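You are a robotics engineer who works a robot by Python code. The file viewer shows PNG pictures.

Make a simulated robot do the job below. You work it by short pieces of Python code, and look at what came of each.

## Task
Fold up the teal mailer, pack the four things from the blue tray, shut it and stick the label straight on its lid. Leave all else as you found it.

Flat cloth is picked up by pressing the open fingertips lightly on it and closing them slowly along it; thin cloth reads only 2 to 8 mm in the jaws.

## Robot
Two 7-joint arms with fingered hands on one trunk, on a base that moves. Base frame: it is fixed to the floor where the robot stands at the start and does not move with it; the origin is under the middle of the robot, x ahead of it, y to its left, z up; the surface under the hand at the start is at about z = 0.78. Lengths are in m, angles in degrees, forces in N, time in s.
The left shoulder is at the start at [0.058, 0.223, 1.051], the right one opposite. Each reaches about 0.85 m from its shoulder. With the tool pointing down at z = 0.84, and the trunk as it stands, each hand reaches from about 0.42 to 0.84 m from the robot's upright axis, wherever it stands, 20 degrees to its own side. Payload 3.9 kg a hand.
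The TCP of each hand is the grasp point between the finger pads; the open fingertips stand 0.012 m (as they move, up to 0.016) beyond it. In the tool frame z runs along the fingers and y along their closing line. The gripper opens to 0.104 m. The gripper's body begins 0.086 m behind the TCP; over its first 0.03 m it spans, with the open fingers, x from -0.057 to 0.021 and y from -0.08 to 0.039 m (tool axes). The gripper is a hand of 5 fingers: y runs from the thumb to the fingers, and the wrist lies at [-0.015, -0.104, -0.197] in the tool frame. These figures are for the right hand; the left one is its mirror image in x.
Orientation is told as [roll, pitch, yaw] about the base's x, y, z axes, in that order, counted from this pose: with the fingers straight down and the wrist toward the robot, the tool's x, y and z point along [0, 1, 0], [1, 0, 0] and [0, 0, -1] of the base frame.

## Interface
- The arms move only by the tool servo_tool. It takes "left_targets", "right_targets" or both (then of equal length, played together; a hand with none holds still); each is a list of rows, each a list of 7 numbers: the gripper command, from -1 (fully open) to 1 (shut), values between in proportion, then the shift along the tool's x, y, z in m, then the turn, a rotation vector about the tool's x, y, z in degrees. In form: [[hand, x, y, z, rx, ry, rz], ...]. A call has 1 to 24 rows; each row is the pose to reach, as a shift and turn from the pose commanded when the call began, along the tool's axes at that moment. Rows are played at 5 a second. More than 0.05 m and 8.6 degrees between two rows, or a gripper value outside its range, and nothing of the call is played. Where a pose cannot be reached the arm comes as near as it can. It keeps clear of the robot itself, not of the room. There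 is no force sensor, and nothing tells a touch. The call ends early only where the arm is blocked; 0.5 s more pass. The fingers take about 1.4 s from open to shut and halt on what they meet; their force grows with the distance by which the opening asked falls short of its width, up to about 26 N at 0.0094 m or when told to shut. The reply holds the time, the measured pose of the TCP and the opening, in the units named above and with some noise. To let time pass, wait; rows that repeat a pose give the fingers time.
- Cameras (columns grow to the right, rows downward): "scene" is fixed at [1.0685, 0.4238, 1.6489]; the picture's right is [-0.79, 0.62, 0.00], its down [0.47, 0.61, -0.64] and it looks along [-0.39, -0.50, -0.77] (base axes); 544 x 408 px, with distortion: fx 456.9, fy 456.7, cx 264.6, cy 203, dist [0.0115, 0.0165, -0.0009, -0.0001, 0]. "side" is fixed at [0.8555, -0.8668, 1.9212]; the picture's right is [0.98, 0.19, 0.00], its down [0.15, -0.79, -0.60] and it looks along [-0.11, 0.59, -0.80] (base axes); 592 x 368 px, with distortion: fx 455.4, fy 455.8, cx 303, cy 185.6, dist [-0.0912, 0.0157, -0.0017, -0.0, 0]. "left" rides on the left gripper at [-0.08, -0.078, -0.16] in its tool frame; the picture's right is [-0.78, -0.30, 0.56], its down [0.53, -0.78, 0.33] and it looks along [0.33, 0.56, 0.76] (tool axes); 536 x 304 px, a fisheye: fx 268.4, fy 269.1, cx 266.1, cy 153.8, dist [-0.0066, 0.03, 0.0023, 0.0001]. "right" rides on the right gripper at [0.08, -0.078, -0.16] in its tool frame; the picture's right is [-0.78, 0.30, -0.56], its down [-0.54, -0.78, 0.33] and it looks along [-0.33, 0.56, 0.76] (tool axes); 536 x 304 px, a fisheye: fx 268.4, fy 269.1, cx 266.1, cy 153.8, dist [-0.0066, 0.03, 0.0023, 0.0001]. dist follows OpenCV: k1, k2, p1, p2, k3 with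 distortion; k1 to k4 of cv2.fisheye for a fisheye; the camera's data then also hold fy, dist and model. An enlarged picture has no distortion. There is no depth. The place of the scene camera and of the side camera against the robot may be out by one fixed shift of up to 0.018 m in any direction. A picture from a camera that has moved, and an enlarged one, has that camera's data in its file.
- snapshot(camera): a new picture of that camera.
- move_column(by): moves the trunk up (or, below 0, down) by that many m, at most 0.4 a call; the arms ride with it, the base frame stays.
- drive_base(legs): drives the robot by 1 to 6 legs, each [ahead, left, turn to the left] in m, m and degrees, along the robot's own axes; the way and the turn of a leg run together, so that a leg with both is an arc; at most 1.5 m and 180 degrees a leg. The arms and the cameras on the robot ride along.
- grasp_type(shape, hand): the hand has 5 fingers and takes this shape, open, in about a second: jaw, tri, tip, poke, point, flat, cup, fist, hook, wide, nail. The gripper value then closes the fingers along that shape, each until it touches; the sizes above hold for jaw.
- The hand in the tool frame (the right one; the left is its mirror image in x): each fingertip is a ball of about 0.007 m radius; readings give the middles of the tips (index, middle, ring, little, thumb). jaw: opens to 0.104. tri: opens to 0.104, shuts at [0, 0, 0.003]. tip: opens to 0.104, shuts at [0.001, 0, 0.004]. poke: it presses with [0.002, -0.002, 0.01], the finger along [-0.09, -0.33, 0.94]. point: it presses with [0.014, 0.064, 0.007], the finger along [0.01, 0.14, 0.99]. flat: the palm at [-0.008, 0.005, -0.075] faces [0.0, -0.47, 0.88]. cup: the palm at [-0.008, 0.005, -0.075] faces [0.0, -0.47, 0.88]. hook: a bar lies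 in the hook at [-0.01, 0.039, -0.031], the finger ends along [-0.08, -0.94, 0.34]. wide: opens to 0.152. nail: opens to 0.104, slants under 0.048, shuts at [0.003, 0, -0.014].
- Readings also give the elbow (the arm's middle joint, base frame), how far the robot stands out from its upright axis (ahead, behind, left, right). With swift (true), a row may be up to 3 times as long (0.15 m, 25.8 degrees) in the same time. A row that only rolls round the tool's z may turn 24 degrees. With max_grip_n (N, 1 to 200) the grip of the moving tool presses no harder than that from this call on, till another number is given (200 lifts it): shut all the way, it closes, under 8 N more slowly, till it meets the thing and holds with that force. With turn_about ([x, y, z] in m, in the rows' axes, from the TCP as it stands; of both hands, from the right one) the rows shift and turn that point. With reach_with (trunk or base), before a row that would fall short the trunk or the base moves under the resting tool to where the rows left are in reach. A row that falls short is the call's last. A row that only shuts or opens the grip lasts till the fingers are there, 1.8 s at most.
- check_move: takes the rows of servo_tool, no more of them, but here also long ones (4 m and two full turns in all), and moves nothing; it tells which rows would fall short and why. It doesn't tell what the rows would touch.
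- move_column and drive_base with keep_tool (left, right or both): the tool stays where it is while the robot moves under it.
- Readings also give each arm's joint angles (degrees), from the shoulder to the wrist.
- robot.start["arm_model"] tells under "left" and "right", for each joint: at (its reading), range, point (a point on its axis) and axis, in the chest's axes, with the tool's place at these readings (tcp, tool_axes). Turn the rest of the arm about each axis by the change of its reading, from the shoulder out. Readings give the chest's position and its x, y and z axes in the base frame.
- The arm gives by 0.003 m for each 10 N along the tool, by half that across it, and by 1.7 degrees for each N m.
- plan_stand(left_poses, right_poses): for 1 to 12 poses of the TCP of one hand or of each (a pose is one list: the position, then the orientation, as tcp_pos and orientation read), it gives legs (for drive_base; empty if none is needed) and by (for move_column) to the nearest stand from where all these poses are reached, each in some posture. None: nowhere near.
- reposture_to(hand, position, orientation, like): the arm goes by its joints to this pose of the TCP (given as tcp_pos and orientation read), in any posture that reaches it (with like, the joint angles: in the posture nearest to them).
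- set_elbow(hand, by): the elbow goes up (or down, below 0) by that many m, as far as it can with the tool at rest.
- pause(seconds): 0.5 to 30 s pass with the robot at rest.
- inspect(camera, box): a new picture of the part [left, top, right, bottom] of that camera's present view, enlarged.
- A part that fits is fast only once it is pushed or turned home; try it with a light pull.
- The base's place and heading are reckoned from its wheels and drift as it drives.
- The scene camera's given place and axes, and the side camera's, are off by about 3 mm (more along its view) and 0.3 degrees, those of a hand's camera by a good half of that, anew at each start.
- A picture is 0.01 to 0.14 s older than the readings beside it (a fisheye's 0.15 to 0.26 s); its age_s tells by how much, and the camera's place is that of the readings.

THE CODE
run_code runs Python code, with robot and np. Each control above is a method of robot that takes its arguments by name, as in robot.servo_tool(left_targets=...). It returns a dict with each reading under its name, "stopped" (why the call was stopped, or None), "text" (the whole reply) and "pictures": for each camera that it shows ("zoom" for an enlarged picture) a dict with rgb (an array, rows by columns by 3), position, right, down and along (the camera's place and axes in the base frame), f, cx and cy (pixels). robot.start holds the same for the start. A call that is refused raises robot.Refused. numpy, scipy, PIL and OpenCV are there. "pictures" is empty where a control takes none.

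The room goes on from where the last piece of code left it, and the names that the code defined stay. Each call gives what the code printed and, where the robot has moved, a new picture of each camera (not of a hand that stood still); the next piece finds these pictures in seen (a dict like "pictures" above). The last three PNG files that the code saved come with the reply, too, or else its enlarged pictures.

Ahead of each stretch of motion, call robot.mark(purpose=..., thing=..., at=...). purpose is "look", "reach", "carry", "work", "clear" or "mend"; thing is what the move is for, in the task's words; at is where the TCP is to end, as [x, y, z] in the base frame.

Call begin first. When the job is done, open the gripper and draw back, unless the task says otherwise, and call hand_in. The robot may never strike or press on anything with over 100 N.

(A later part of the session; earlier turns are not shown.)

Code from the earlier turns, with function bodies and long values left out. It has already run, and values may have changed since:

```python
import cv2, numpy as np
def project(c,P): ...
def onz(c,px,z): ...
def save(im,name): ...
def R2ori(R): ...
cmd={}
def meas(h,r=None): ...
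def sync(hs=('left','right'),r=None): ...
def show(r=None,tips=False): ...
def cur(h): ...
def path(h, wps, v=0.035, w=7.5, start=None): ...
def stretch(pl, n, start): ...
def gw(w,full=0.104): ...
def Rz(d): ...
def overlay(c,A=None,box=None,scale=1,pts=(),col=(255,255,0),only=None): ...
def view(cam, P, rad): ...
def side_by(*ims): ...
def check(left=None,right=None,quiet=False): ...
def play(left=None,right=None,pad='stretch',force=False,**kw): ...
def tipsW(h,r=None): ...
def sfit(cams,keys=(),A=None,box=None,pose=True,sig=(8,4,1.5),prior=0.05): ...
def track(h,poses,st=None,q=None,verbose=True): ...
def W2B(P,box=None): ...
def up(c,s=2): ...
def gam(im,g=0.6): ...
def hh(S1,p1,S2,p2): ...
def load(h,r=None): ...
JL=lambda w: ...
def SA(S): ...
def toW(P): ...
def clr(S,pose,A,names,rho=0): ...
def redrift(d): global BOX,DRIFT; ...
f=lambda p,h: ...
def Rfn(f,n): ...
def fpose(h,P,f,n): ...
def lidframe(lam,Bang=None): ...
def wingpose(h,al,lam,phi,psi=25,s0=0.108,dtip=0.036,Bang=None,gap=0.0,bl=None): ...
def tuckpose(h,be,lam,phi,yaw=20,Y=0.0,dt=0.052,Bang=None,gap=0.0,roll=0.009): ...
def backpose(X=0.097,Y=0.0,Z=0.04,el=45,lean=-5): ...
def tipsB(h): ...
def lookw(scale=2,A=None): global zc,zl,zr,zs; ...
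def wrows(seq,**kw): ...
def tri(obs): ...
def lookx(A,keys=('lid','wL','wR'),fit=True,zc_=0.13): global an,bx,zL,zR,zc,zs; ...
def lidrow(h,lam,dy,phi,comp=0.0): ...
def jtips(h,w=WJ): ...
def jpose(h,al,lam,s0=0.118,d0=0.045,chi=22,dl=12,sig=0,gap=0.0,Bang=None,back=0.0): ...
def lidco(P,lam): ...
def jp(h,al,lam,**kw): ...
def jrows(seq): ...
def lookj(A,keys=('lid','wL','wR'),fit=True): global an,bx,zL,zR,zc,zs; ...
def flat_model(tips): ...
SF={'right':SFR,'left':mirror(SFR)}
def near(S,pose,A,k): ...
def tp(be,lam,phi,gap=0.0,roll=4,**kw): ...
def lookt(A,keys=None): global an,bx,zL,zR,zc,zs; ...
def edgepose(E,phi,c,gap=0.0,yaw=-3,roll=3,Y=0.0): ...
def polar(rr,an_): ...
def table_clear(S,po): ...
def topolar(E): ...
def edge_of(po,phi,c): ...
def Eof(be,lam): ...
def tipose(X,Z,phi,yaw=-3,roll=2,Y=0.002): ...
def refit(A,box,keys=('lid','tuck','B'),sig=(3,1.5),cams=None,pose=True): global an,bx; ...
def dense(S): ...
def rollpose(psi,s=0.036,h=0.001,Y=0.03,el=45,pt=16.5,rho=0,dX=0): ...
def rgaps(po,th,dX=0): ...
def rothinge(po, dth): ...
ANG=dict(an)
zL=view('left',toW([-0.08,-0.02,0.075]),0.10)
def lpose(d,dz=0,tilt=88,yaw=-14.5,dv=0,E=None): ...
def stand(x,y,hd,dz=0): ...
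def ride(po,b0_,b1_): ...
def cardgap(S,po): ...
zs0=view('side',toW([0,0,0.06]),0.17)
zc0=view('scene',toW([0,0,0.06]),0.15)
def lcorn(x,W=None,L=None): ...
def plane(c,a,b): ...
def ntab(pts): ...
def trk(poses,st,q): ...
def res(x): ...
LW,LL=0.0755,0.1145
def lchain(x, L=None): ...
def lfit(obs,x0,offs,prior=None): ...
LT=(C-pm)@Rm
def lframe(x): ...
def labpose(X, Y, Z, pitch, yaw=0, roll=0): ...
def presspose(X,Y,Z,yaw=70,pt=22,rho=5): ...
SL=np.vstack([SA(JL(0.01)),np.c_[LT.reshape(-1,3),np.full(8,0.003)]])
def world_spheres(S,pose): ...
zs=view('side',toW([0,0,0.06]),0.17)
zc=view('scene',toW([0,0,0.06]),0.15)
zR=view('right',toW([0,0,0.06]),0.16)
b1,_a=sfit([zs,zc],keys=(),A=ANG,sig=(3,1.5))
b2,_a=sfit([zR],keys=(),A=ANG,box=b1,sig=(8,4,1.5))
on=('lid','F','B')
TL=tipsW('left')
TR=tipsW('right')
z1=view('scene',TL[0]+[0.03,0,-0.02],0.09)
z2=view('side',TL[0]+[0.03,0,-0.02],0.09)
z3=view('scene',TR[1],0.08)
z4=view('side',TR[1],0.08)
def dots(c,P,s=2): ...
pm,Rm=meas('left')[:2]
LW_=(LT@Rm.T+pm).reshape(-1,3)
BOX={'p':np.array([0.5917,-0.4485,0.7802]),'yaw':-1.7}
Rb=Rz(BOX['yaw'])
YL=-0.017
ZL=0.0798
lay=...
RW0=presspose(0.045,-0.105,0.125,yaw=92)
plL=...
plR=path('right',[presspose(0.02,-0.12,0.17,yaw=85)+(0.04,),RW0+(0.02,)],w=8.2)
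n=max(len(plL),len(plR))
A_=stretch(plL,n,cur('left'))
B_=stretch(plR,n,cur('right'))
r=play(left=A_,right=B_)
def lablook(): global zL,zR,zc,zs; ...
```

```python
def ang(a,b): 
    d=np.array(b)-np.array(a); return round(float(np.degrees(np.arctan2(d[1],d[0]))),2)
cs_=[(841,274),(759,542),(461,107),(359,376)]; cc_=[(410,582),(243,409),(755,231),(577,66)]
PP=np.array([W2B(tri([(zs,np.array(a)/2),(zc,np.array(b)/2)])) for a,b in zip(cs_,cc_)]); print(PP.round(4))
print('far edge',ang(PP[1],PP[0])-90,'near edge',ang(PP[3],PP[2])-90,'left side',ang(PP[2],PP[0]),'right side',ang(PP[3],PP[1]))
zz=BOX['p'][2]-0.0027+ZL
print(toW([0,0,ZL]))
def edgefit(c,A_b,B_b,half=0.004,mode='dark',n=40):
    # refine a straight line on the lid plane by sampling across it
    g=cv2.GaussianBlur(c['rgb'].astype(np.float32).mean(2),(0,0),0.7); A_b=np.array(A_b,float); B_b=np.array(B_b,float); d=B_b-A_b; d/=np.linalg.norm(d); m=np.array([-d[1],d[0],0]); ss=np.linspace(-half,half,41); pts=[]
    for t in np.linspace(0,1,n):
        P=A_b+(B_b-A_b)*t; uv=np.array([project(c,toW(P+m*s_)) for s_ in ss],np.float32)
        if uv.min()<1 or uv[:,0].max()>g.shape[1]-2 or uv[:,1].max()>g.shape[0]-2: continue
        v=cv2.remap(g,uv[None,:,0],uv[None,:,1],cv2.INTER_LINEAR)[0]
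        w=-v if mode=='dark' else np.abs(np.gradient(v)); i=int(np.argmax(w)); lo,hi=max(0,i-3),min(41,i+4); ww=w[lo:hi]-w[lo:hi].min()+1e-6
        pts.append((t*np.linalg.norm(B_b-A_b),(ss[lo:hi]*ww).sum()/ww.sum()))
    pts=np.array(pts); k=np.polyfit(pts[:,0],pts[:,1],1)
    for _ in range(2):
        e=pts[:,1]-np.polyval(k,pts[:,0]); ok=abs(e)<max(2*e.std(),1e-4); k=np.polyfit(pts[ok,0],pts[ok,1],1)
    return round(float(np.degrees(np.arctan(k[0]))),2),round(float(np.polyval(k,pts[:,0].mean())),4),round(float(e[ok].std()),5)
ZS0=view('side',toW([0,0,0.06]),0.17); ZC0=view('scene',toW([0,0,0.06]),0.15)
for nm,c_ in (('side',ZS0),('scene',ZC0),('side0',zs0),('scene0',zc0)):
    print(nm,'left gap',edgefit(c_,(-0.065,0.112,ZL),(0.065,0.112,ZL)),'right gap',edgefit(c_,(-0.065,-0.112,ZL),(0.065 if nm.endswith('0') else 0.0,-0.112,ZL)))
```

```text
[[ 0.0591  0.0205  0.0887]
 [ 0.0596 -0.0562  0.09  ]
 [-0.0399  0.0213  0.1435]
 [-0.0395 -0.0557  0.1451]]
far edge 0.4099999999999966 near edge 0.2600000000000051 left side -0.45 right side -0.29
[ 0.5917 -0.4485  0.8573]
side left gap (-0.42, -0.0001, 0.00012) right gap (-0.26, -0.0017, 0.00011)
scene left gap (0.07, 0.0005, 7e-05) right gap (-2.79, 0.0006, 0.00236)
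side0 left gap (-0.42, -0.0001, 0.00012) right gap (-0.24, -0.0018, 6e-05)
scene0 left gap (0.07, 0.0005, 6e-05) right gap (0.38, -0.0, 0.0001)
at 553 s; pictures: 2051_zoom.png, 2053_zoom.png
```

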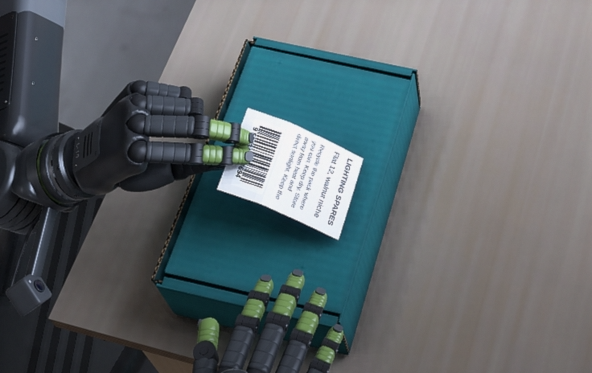

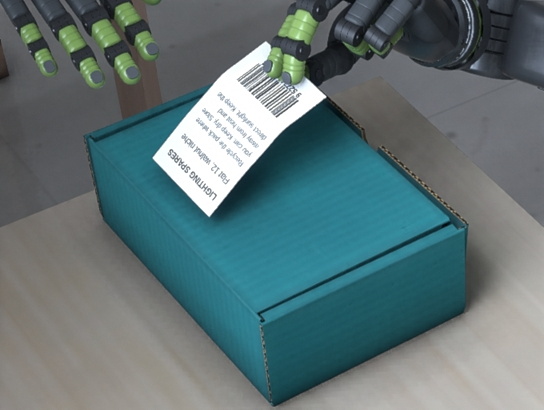

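```python
def lp(X,Z,p): return labpose(X,YL,Z+0.003,p,yaw=-0.3,roll=1.1)
seq=[(-0.040,0.140,18),(-0.040,0.1345,18),(-0.0432,0.1305,20),(-0.0460,0.1262,22),(-0.0476,0.1215,24),(-0.0488,0.1168,26),(-0.0493,0.1112,29)]
pl=[lp(*s_) for s_ in seq]
robot.mark(purpose='carry',thing='label',at=[float(x) for x in pl[-1][0]])
r=play(left=pl); show(r); print(r['left_fingertips']); lablook()
```

```text
t 555.2 stopped None base [0.0609, -0.4574, 11.4] chest [0.0524, -0.4625, 1.1481]
  left [ 0.5488 -0.4649  0.8898] [22.5, -69.2, -5.2] w 0.0 d(mm) [0.6 0.2 0.6] da 0.5 q [ 36   0 -83  87 104  85 -98] elb [ 0.22 -0.22  0.87]
  right [ 0.6152 -0.6505  0.8542] [4.6, -17.5, 87.0] w 0.0 d(mm) [-1.1 -2.  -0.6] da 0.3 q [ 47  49 -34  70 110 -81 -72] elb [ 0.34 -0.88  1.  ]
[[-0.0092, 0.0029, 0.0042], [0.0073, 0.0038, 0.0042], [0.0249, -0.0044, -0.0659], [0.0371, -0.0059, -0.0709], [-0.0005, -0.0066, 0.0023]]
at 555 s; pictures: scene, left, side, a.png, b.png, c.png
```

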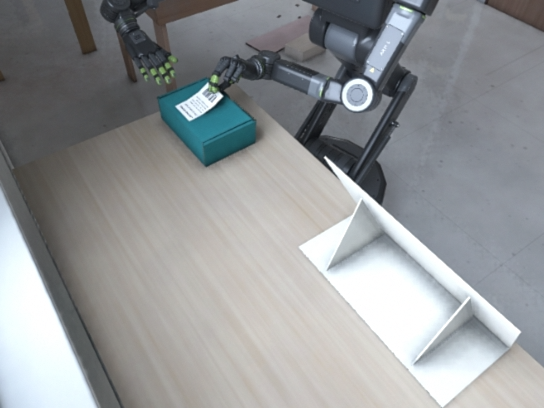

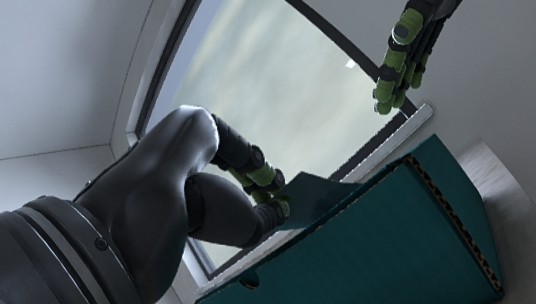

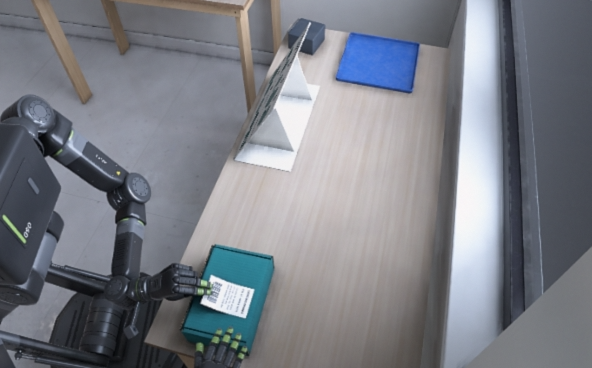

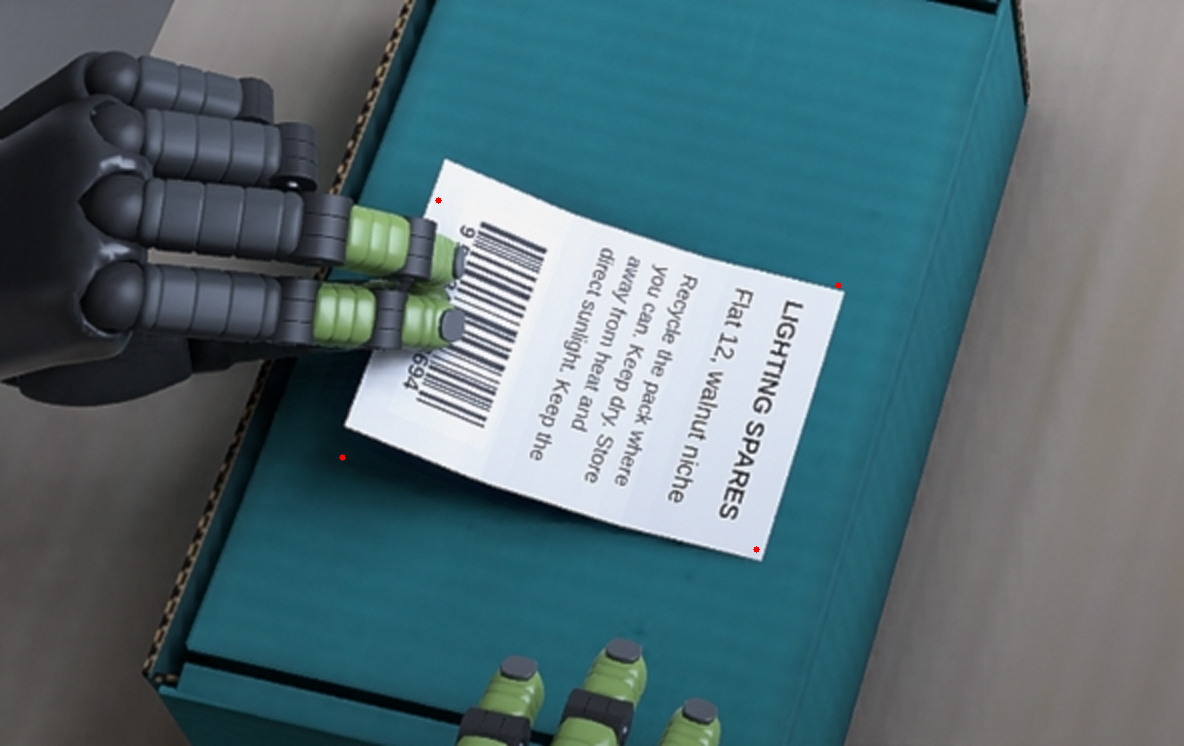

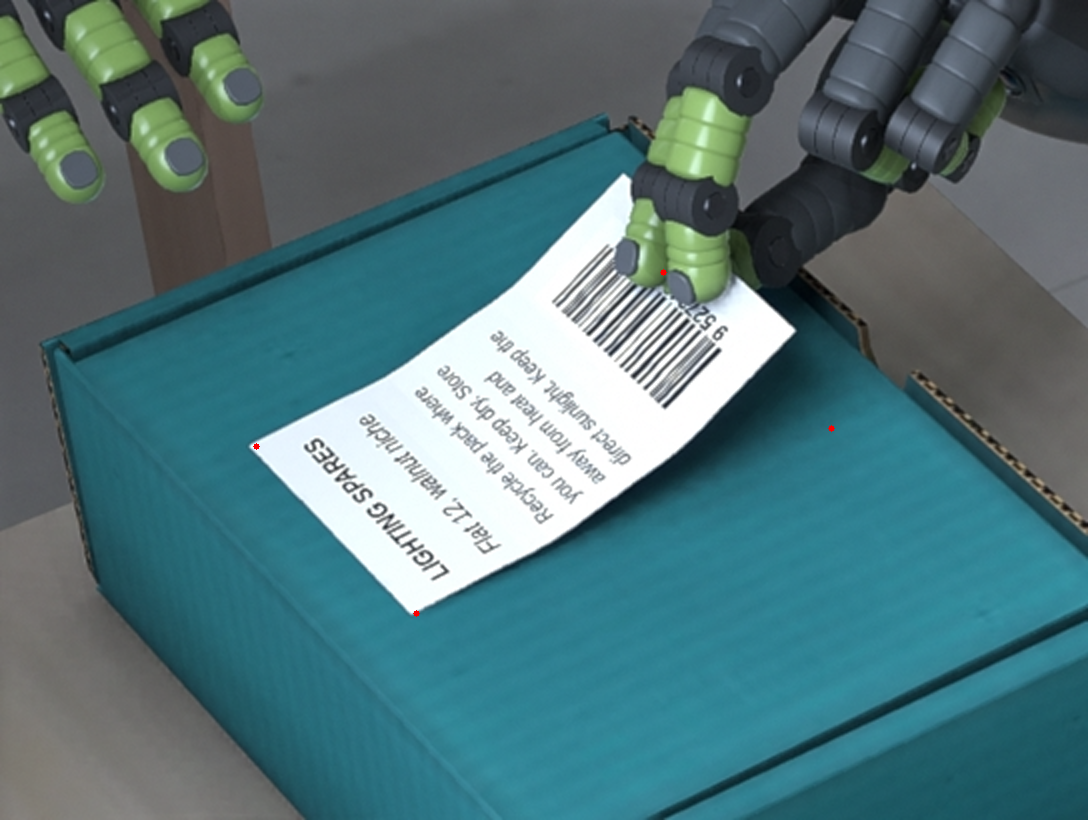

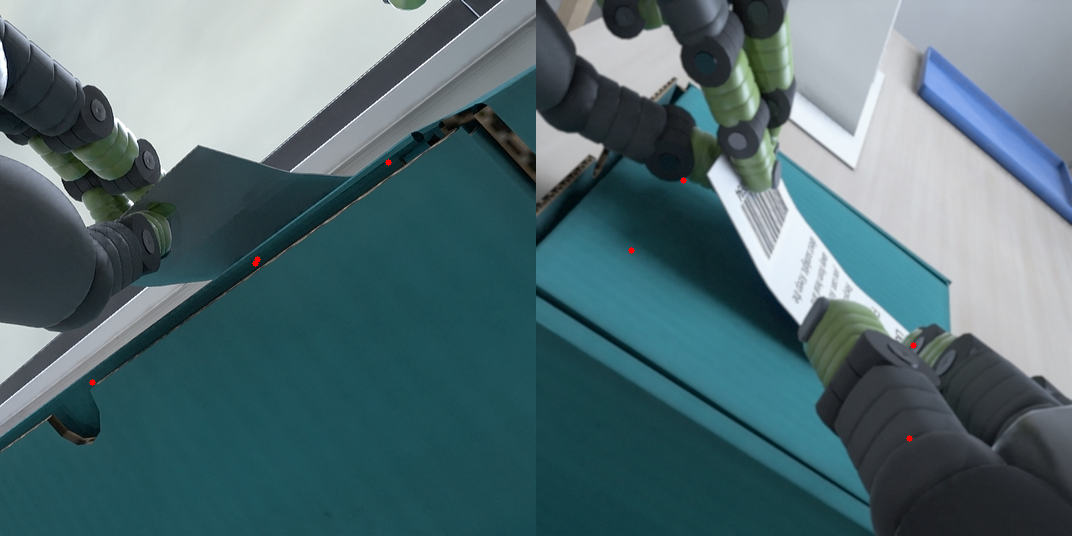

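```python
PP=np.array([W2B(tri([(zs,np.array(a)/2),(zc,np.array(b)/2)])) for a,b in zip([(844,291),(762,561),(445,158),(345,427)],[(414,615),(249,445),(796,331),(624,173)])]); print(PP.round(4))
print('far edge',ang(PP[1],PP[0])-90,'near edge',ang(PP[3],PP[2])-90,'left side',ang(PP[2],PP[0]),'right side',ang(PP[3],PP[1]))
def pp(X,Y,Z,pt=28,rho=1,yaw=92): return presspose(X,Y,Z,yaw=yaw,pt=pt,rho=rho)
pl=[pp(0.041,-0.078,0.122,24,4),pp(0.037,-0.048,0.114,26,2),pp(0.034,-0.022,0.102),pp(0.033,-0.015,0.092),pp(0.033,-0.015,0.085),pp(0.033,-0.016,0.080),pp(0.033,-0.017,0.076)]
S_=SA(SF['right'])
for q in pl: print(hh(JL(0.0),cmd['left'],SF['right'],q),clr(SF['right'],q,ANG,('lid','oR')),np.round([W2B(x) for x in q[0]+S_[[3,7,11,15,19],:3]@q[1].T],3).tolist() if q is pl[-1] else '')
track('right',pl[-1:])
robot.mark(purpose='work',thing='label',at=[float(x) for x in pl[-1][0]])
r=play(right=pl); show(r); print(tipsB('right').tolist()); load('right'); lablook()
```

```text
[[ 0.0592  0.02    0.0787]
 [ 0.0595 -0.0571  0.0787]
 [-0.0493  0.0202  0.1107]
 [-0.0495 -0.0571  0.11  ]]
far edge 0.23000000000000398 near edge -0.14000000000000057 left side -0.08 right side -0.02
70 {'lid': 35, 'oR': 37, 'tab': 113} 
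46 {'lid': 27, 'oR': 45, 'tab': 105} 
34 {'lid': 15, 'oR': 41, 'tab': 93} 
34 {'lid': 5, 'oR': 34, 'tab': 83} 
35 {'lid': -2, 'oR': 28, 'tab': 76} 
37 {'lid': -7, 'oR': 23, 'tab': 71} 
40 {'lid': -8, 'oR': 19, 'tab': 67} [[0.011, -0.026, 0.083], [0.033, -0.017, 0.076], [0.054, -0.024, 0.079], [0.077, -0.05, 0.083], [-0.017, -0.071, 0.096]]
  e 0.000 0.0 [ 47.  42. -40.  76.  99. -72. -66.] elb [ 0.36 -0.84  0.97] wr [ 0.63 -0.71  0.99] card 0.673
t 557.1 stopped None base [0.0609, -0.4575, 11.4] chest [0.0509, -0.4618, 1.1496]
  left [ 0.5489 -0.4646  0.8895] [22.5, -69.4, -5.1] w 0.0 d(mm) [0.7 0.5 0.3] da 0.4 q [ 36  -1 -84  86 104  85 -97] elb [ 0.22 -0.22  0.87]
  right [ 0.6134 -0.5638  0.8177] [0.9, -13.2, 89.7] w 0.0 d(mm) [0.9 1.4 2.7] da 1.6 q [ 47  42 -40  76 100 -72 -66] elb [ 0.36 -0.84  0.98]
[[0.0114, -0.025, 0.0902], [0.0328, -0.014, 0.0853], [0.0561, -0.0228, 0.0867], [0.0789, -0.0484, 0.0919], [-0.0155, -0.0717, 0.0992]]
right F(box) [ 5.6 10.8 10.4] rot dev(box) [1.56 0.04 0.05] M [0.92 0.02 0.03] tcp box [ 0.0251 -0.1146  0.0402]
at 557 s; pictures: scene, right, side, a.png, b.png, c.png
```

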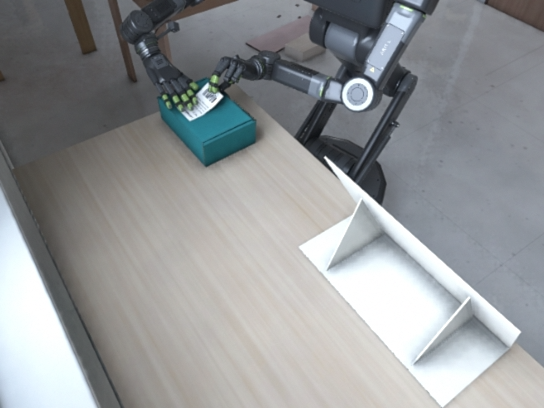

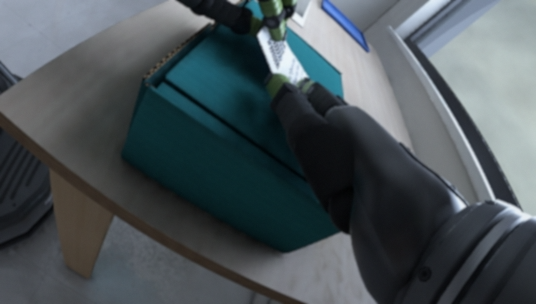

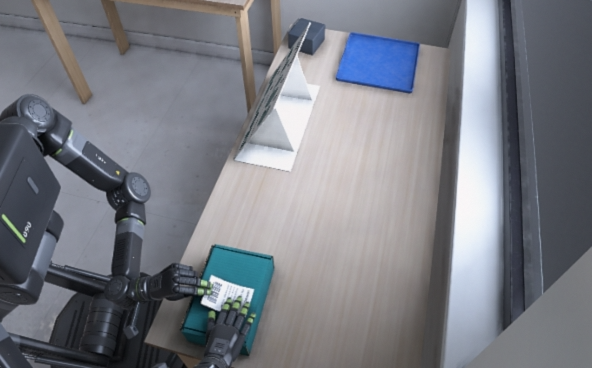

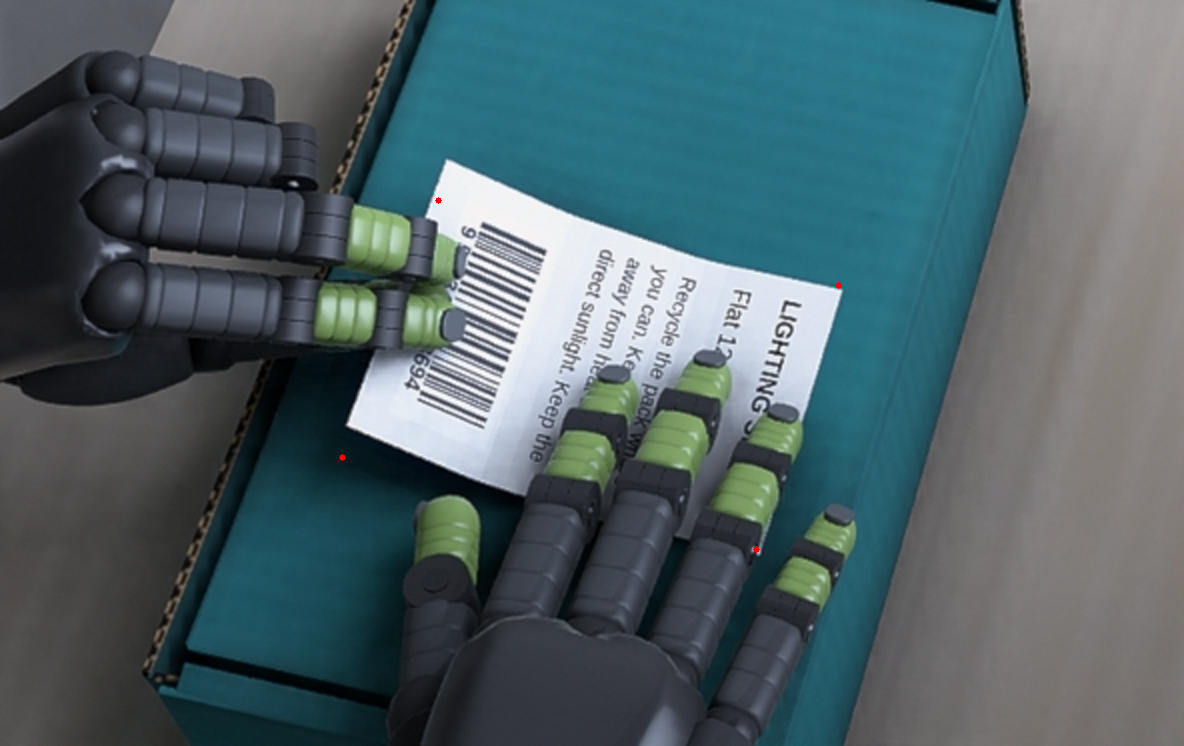

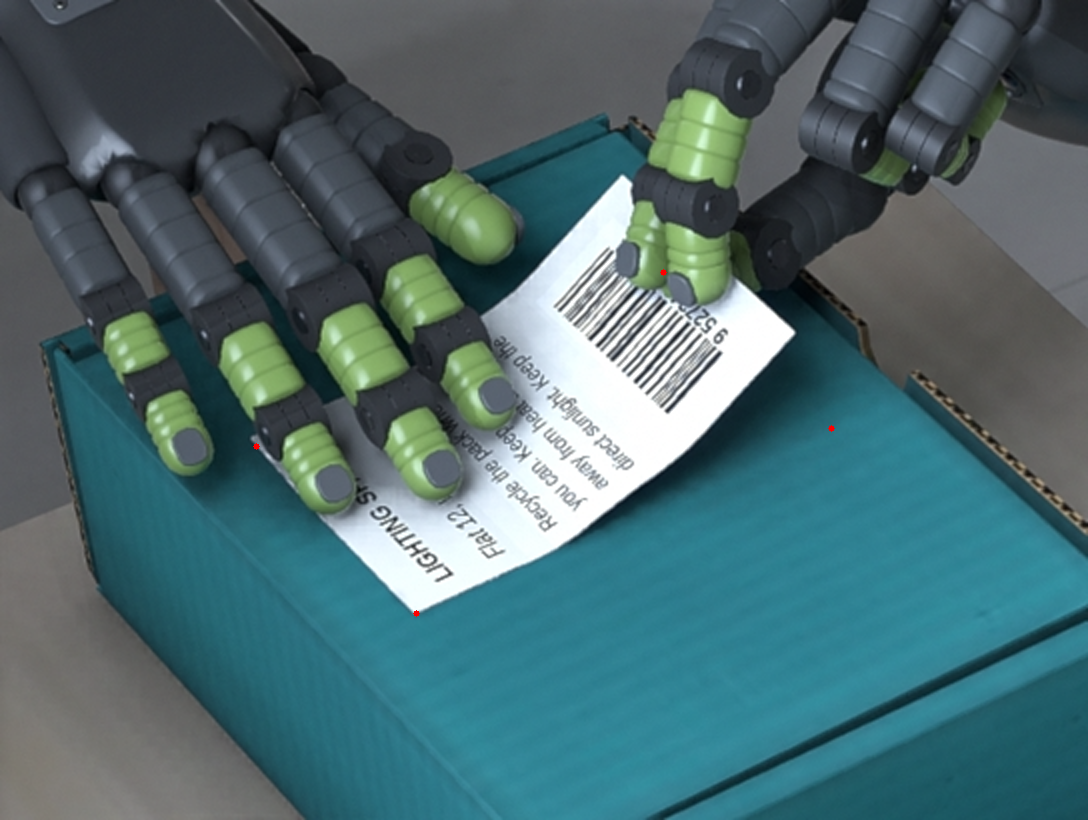

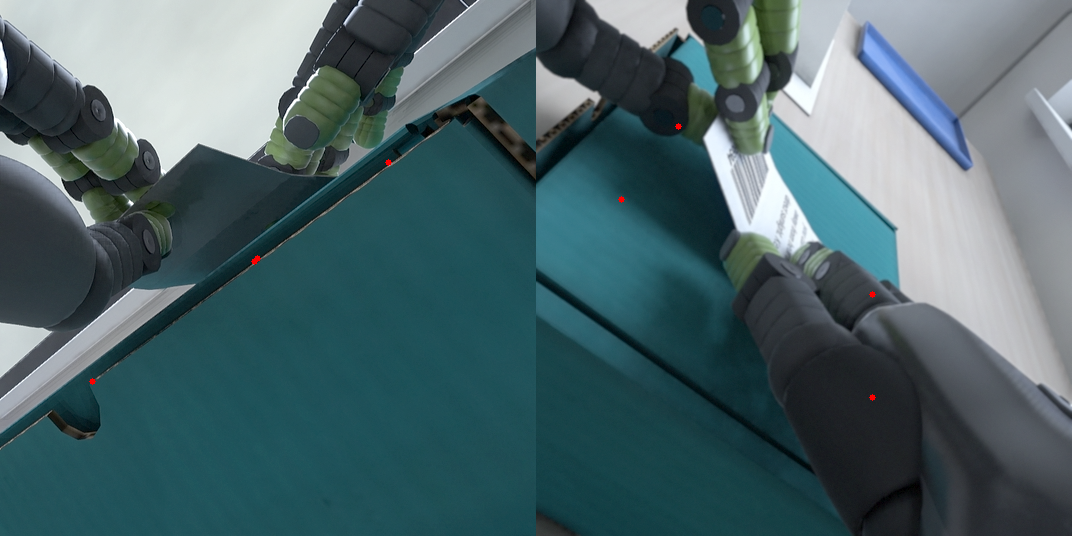

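```python
p,R,g=cur('left'); gO=gw(0.010)
def lw(dx,dz,g,dy=0): return (p+Rb@np.array([dx,dy,dz]),R,g)
pl=[lw(0.0005,0.002,gw(0.005)),lw(0.001,0.004,gO),lw(-0.006,0.005,gO),lw(-0.016,0.006,gO),lw(-0.030,0.008,gO),lw(-0.05,0.014,gw(0.016),0.004),lw(-0.07,0.026,gw(0.024),0.016),lw(-0.085,0.042,gw(0.032),0.04)]
print([(clr(JL(0.01),q,ANG,('lid','F')),hh(JL(0.02),q,SF['right'],cmd['right'])) for q in pl])
robot.mark(purpose='clear',thing='label',at=[float(x) for x in pl[-1][0]])
r=play(left=pl); show(r); print(r['left_fingertips']); lablook()
```

```text
[({'lid': 6, 'F': 5, 'tab': 36}, 44), ({'lid': 8, 'F': 7, 'tab': 38}, 44), ({'lid': 9, 'F': 9, 'tab': 39}, 47), ({'lid': 12, 'F': 11, 'tab': 40}, 52), ({'lid': 18, 'F': 17, 'tab': 42}, 60), ({'lid': 30, 'F': 28, 'tab': 48}, 78), ({'lid': 51, 'F': 47, 'tab': 60}, 104), ({'lid': 73, 'F': 69, 'tab': 76}, 136)]
t 560.1 stopped None base [0.0609, -0.4574, 11.4] chest [0.0515, -0.4606, 1.148]
  left [ 0.4651 -0.4201  0.9317] [22.4, -69.6, -5.1] w 0.0343 d(mm) [0.7 2.4 0.5] da 0.4 q [  32   10  -86  111  101   91 -110] elb [ 0.19 -0.17  0.86]
  right [ 0.6126 -0.564   0.8185] [0.5, -13.2, 90.2] w 0.0 d(mm) [0.1 1.2 3.5] da 1.7 q [ 47  42 -40  76 100 -72 -67] elb [ 0.36 -0.84  0.98]
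[[-0.0092, 0.0228, 0.0045], [0.0081, 0.0223, 0.0041], [0.0249, -0.0063, -0.0556], [0.0371, -0.0083, -0.0621], [-0.0009, -0.0259, 0.0031]]
at 560 s; pictures: scene, left, side, a.png, b.png, c.png
```

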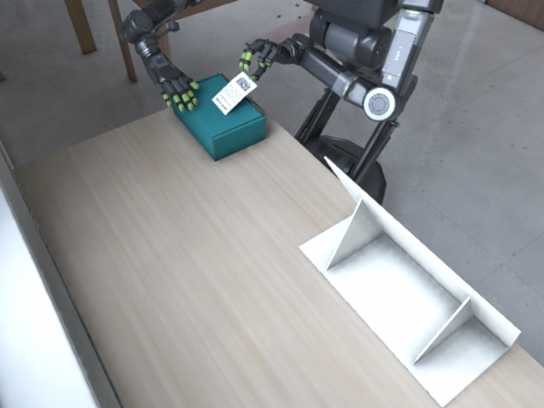

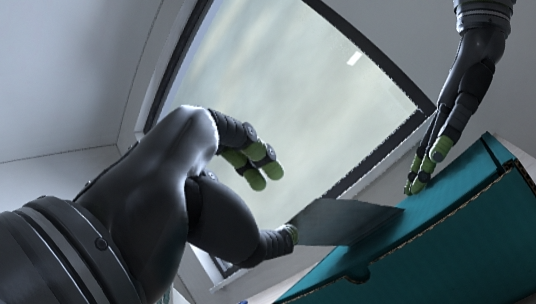

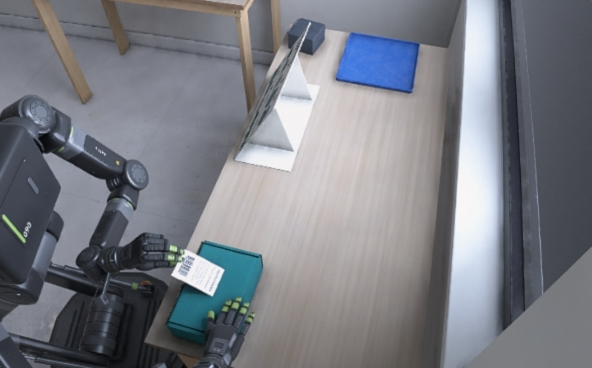

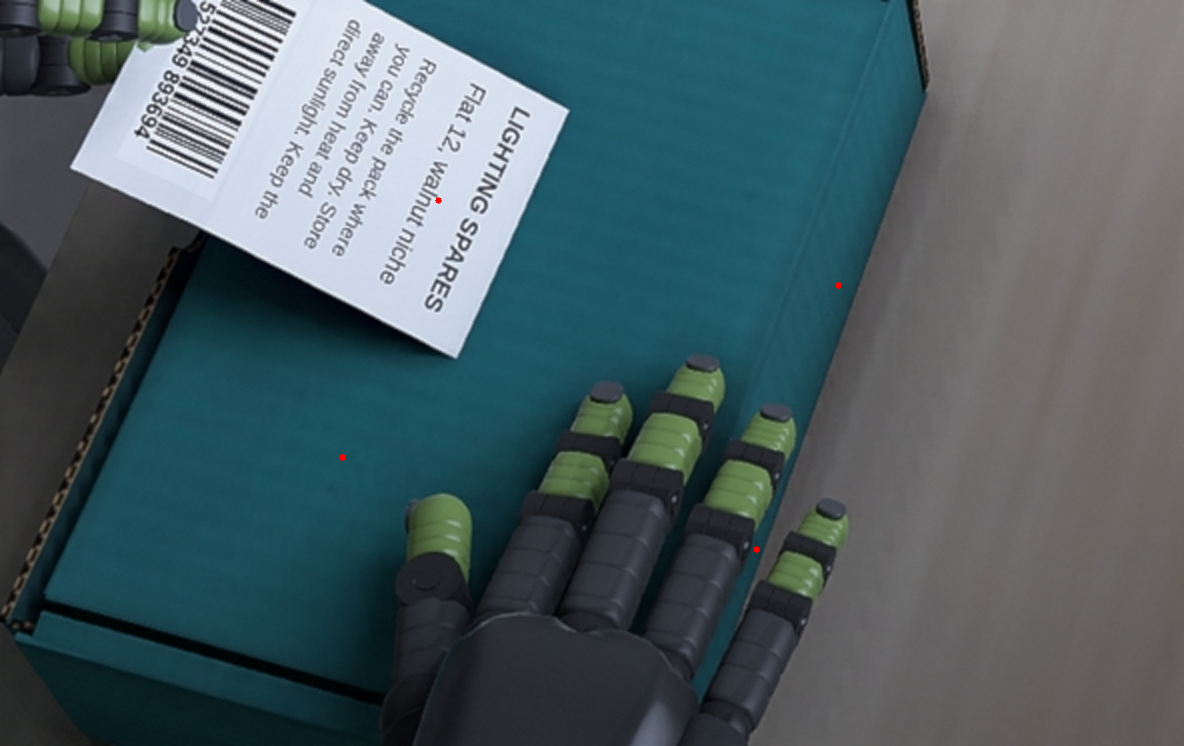

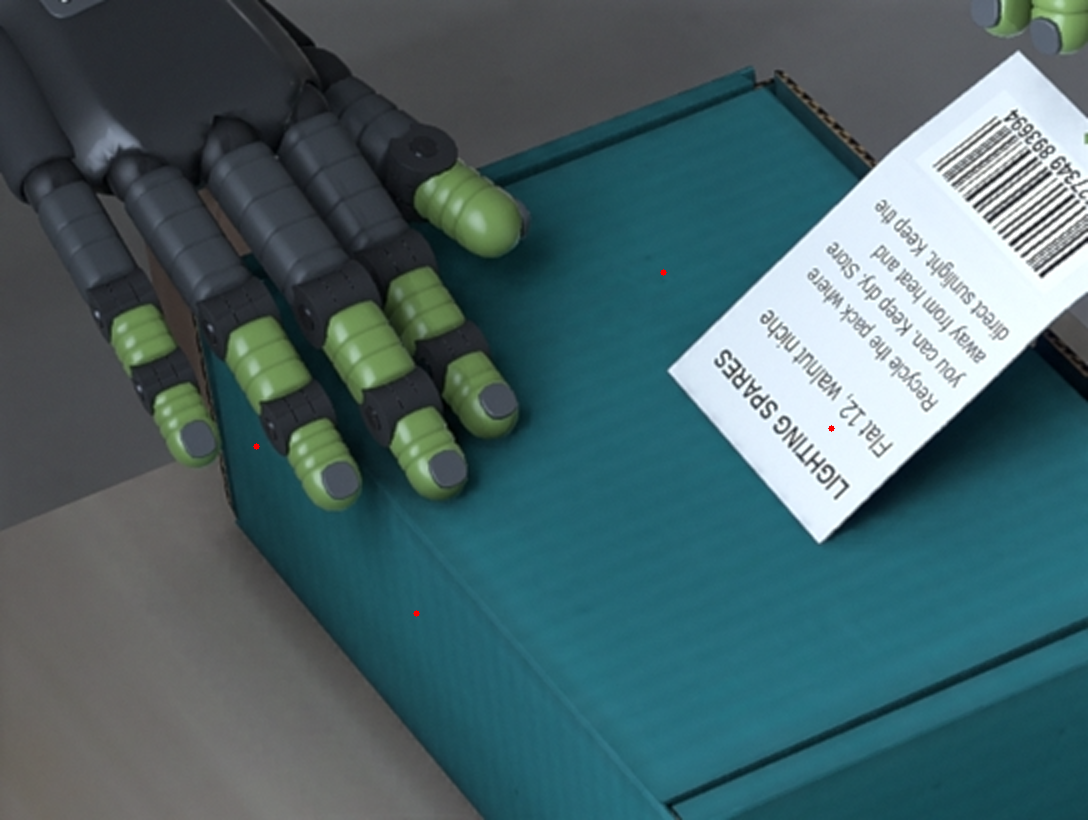

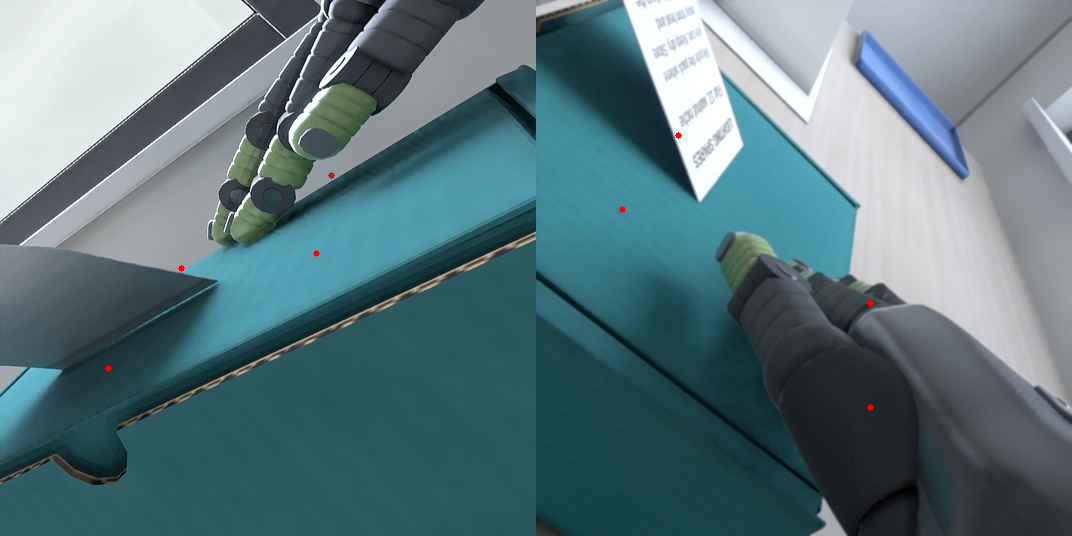

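```python
T=tipsW('left'); P=T[4]+[0.01,0,0]
z1=view('left',P,0.035); z2=view('side',P,0.05); z3=view('scene',P,0.05); z4=view('right',P,0.06)
save(gam(up(z1,2),0.55),'a.png'); save(side_by(up(z2,1),up(z3,1)),'b.png'); save(gam(up(z4,2),0.7),'c.png')
zs=view('side',toW([-0.03,0,0.06]),0.17); zc=view('scene',toW([-0.03,0,0.06]),0.15)
b1,_a=sfit([zs,zc],keys=(),A=ANG,box=dict(BOX,p=BOX['p']+[-0.03,0,0]),sig=(6,3,1.5))
```

```text
sfit [ 0.5558 -0.446   0.7802] -3.91 {} cost 5863
at 560 s; pictures: a.png, b.png, c.png
```

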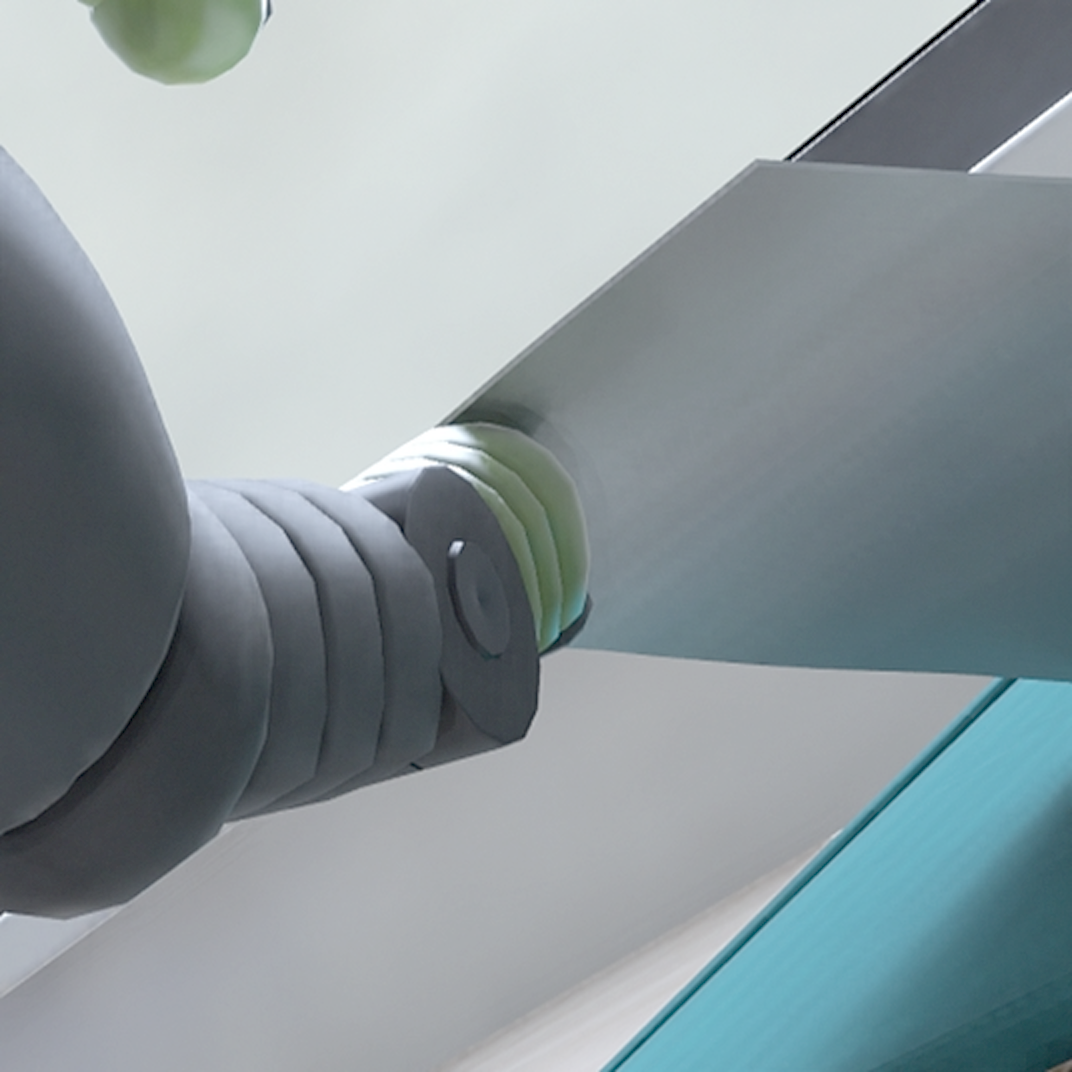

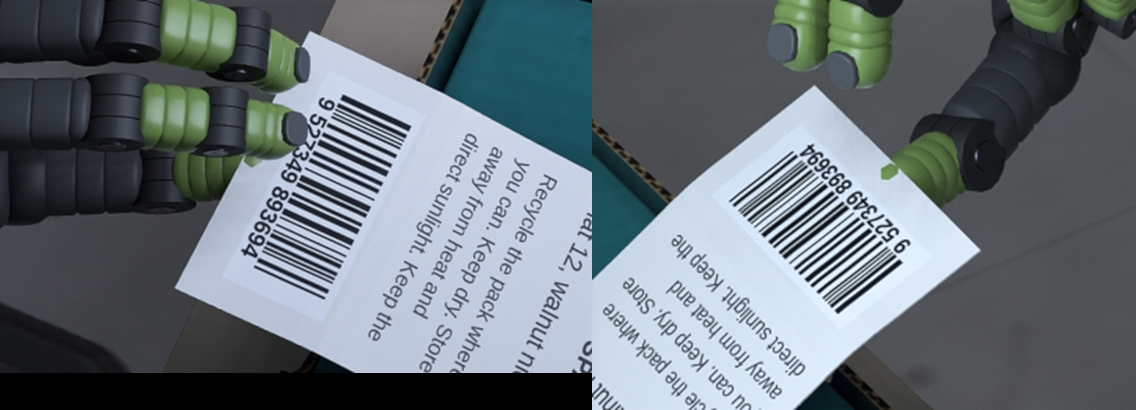

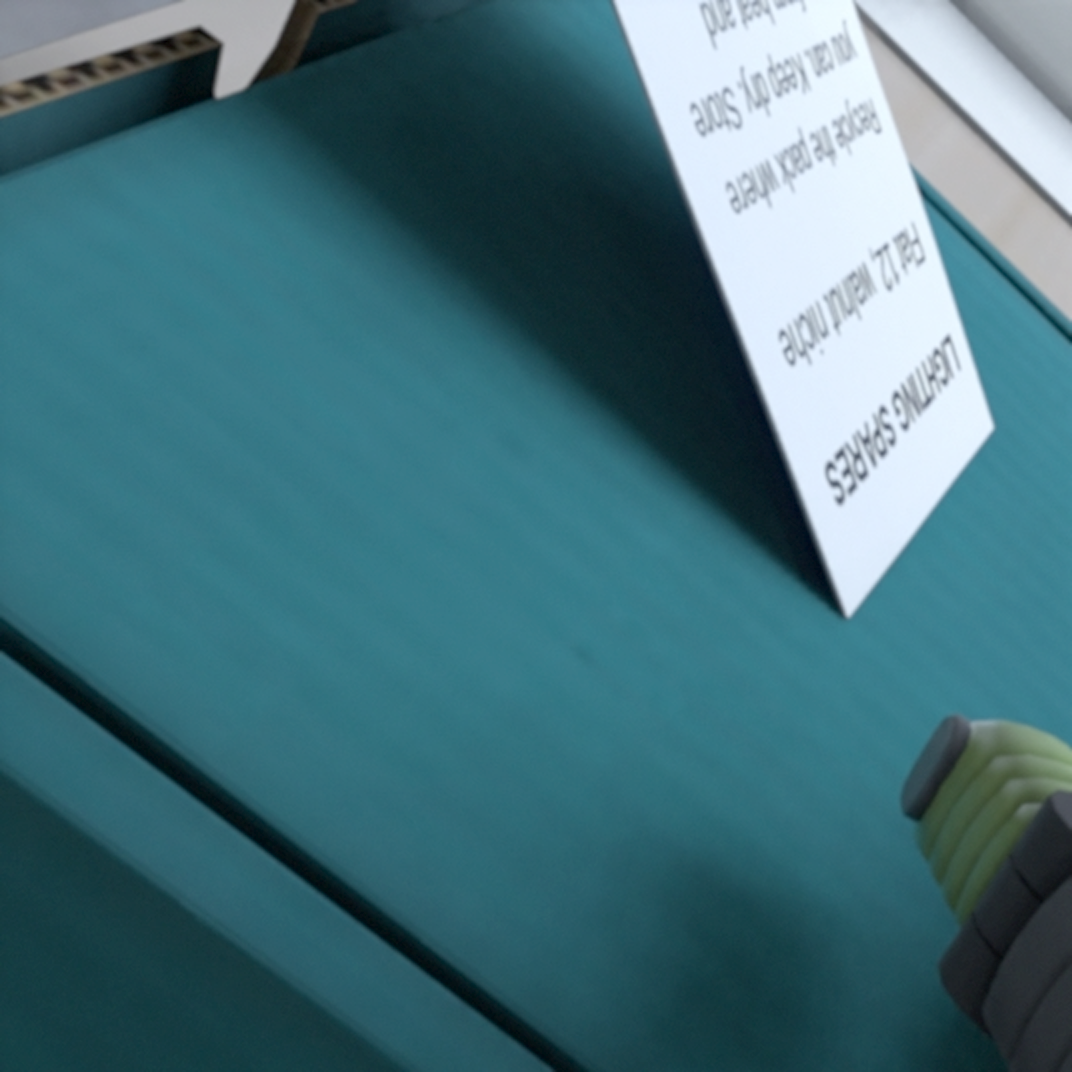

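```python
zs=view('side',toW([-0.045,0.0,0.08]),0.15); zc=view('scene',toW([-0.045,0.0,0.08]),0.14)
on=('lid','F','B')
save(gam(overlay(zs,A=ANG,box=b1,scale=2,only=on),0.85),'a.png'); save(gam(overlay(zc,A=ANG,box=b1,scale=2,only=on),0.85),'b.png')
```

```text
at 560 s; pictures: a.png, b.png
```

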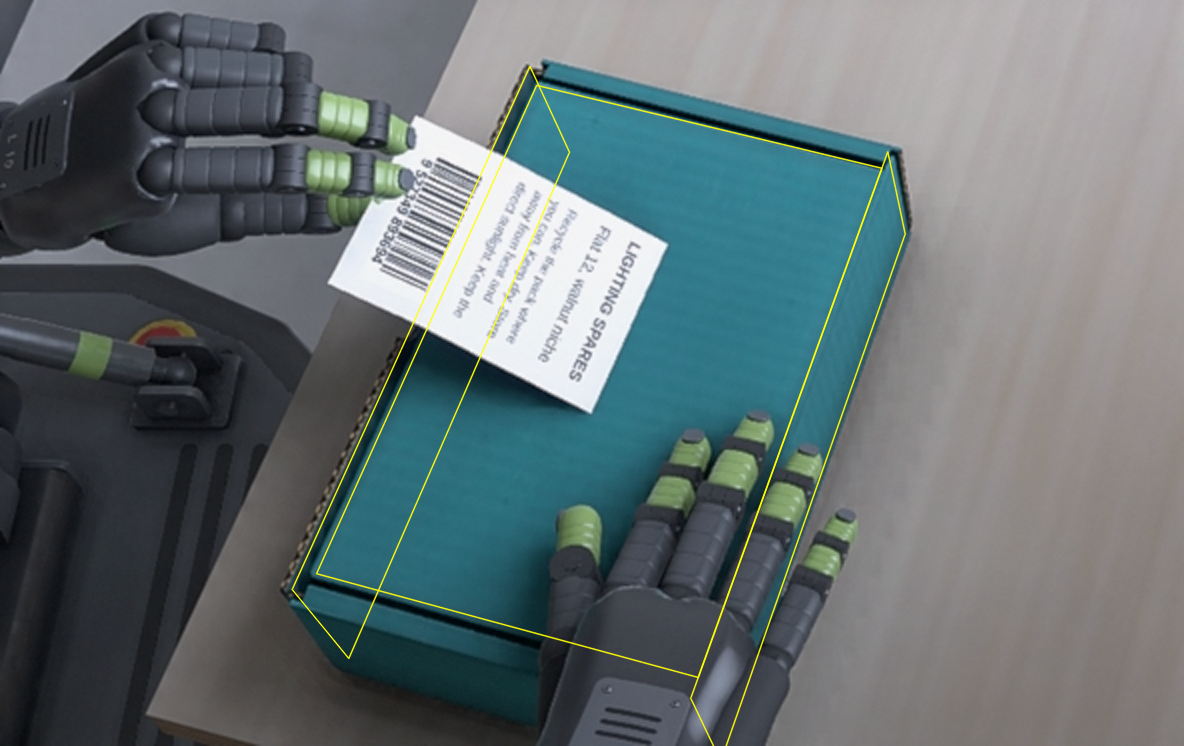

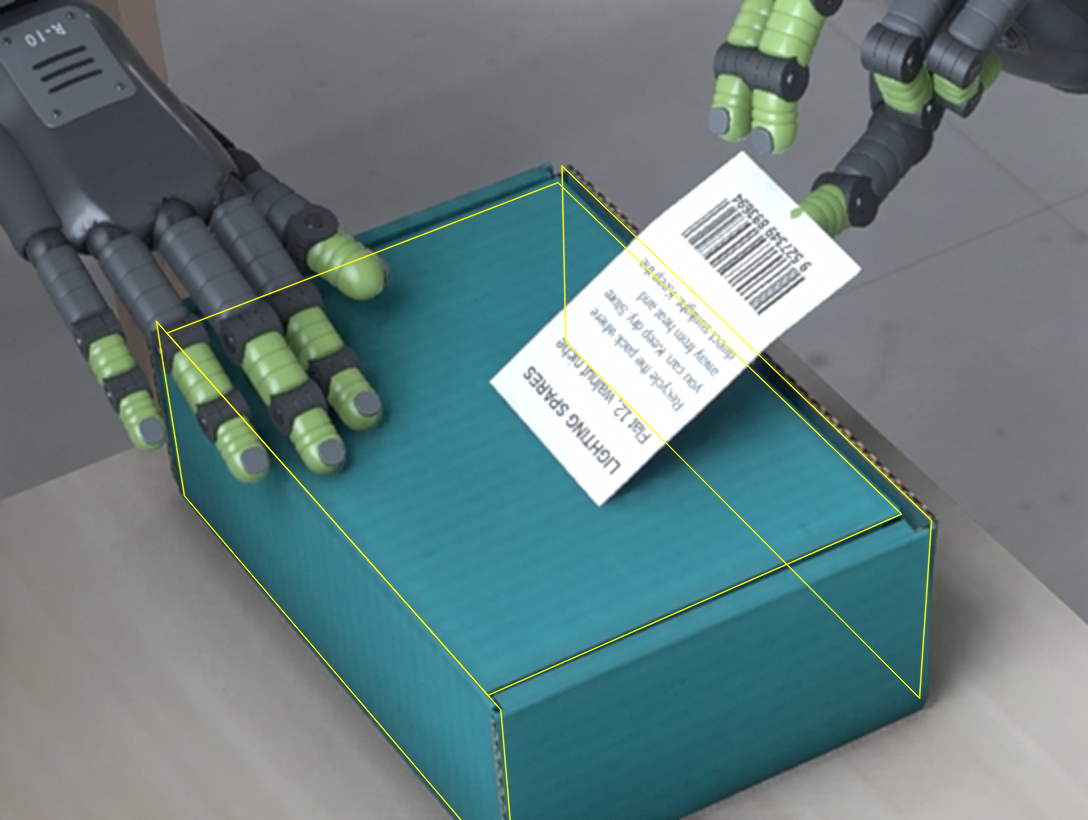

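```python
BOX0=dict(BOX); zt=toW([0,0,0.079])[2]
def rigid(A_,B_):
    a=A_.mean(0); b=B_.mean(0); H=(A_-a).T@(B_-b); th=np.arctan2(H[0,1]-H[1,0],H[0,0]+H[1,1]); Q=np.array([[np.cos(th),-np.sin(th)],[np.sin(th),np.cos(th)]])
    return np.degrees(th),b-Q@a,Q,np.abs((A_-a)@Q.T+b-B_).max()
FS=np.array([W2B(onz(zs0,np.array(u)/2,zt))[:2] for u in ((509,73),(833,141),(305,560))]); FC=np.array([W2B(onz(zc0,np.array(u)/2,zt))[:2] for u in ((550,123),(931,455),(525,648))])
def boxfrom(c,us,F):
    W_=np.array([onz(c,np.array(u)/2,zt)[:2] for u in us]); th,t,Q,e=rigid(F,W_); print(t.round(4),round(th,2),'err',e.round(4)); return t,th
t1,th1=boxfrom(zs,((545,62),(901,150),(281,594)),FS); t2,th2=boxfrom(zc,((549,163),(936,521),(502,712)),FC)
BOX={'p':np.r_[(t1+t2)/2,0.7802],'yaw':(th1+th2)/2}; Rb=Rz(BOX['yaw'])
for nm,c_ in (('side',zs),('scene',zc)): print(nm,edgefit(c_,(-0.065,0.112,ZL),(0.065,0.112,ZL)))
def labmeas(a_s,a_c):
    PP=np.array([W2B(tri([(zs,np.array(a)/2),(zc,np.array(b)/2)])) for a,b in zip(a_s,a_c)]); print(PP.round(4))
    print('far edge',round(ang(PP[1],PP[0])-90,2),'near edge',round(ang(PP[3],PP[2])-90,2),'left side',ang(PP[2],PP[0]),'right side',ang(PP[3],PP[1])); return PP
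PP=labmeas([(668,244),(592,414),(414,115),(327,282)],[(599,506),(490,382),(861,268),(743,151)])
print(tipsB('left').tolist(),tipsB('right').tolist())
pm,Rm=meas('left')[:2]; print('near end in tool',((toW(PP[2:])-pm)@Rm).round(4))
```

```text
[ 0.5561 -0.4472] -4.3 err 0.0008
[ 0.5551 -0.4467] -4.0 err 0.0006
side (-0.5, 0.0004, 7e-05)
scene (-0.25, 0.0013, 5e-05)
[[ 0.0034  0.0546  0.0794]
 [ 0.0006 -0.0222  0.0787]
 [-0.098   0.058   0.1337]
 [-0.1006 -0.0181  0.1335]]
far edge -2.08 near edge -1.96 left side -1.93 right side -2.29
[[-0.0772, 0.0132, 0.1729], [-0.0836, 0.0291, 0.1749], [-0.1514, 0.023, 0.1695], [-0.1619, 0.032, 0.1714], [-0.0982, 0.0207, 0.1288]] [[0.0476, -0.0271, 0.0841], [0.0687, -0.0134, 0.0847], [0.091, -0.0217, 0.0867], [0.1154, -0.0438, 0.0931], [0.0222, -0.0718, 0.0997]]
near end in tool [[ 0.0345 -0.0214  0.0154]
 [-0.0355 -0.0221 -0.0147]]
at 560 s; pictures: none, as the robot has not moved
```

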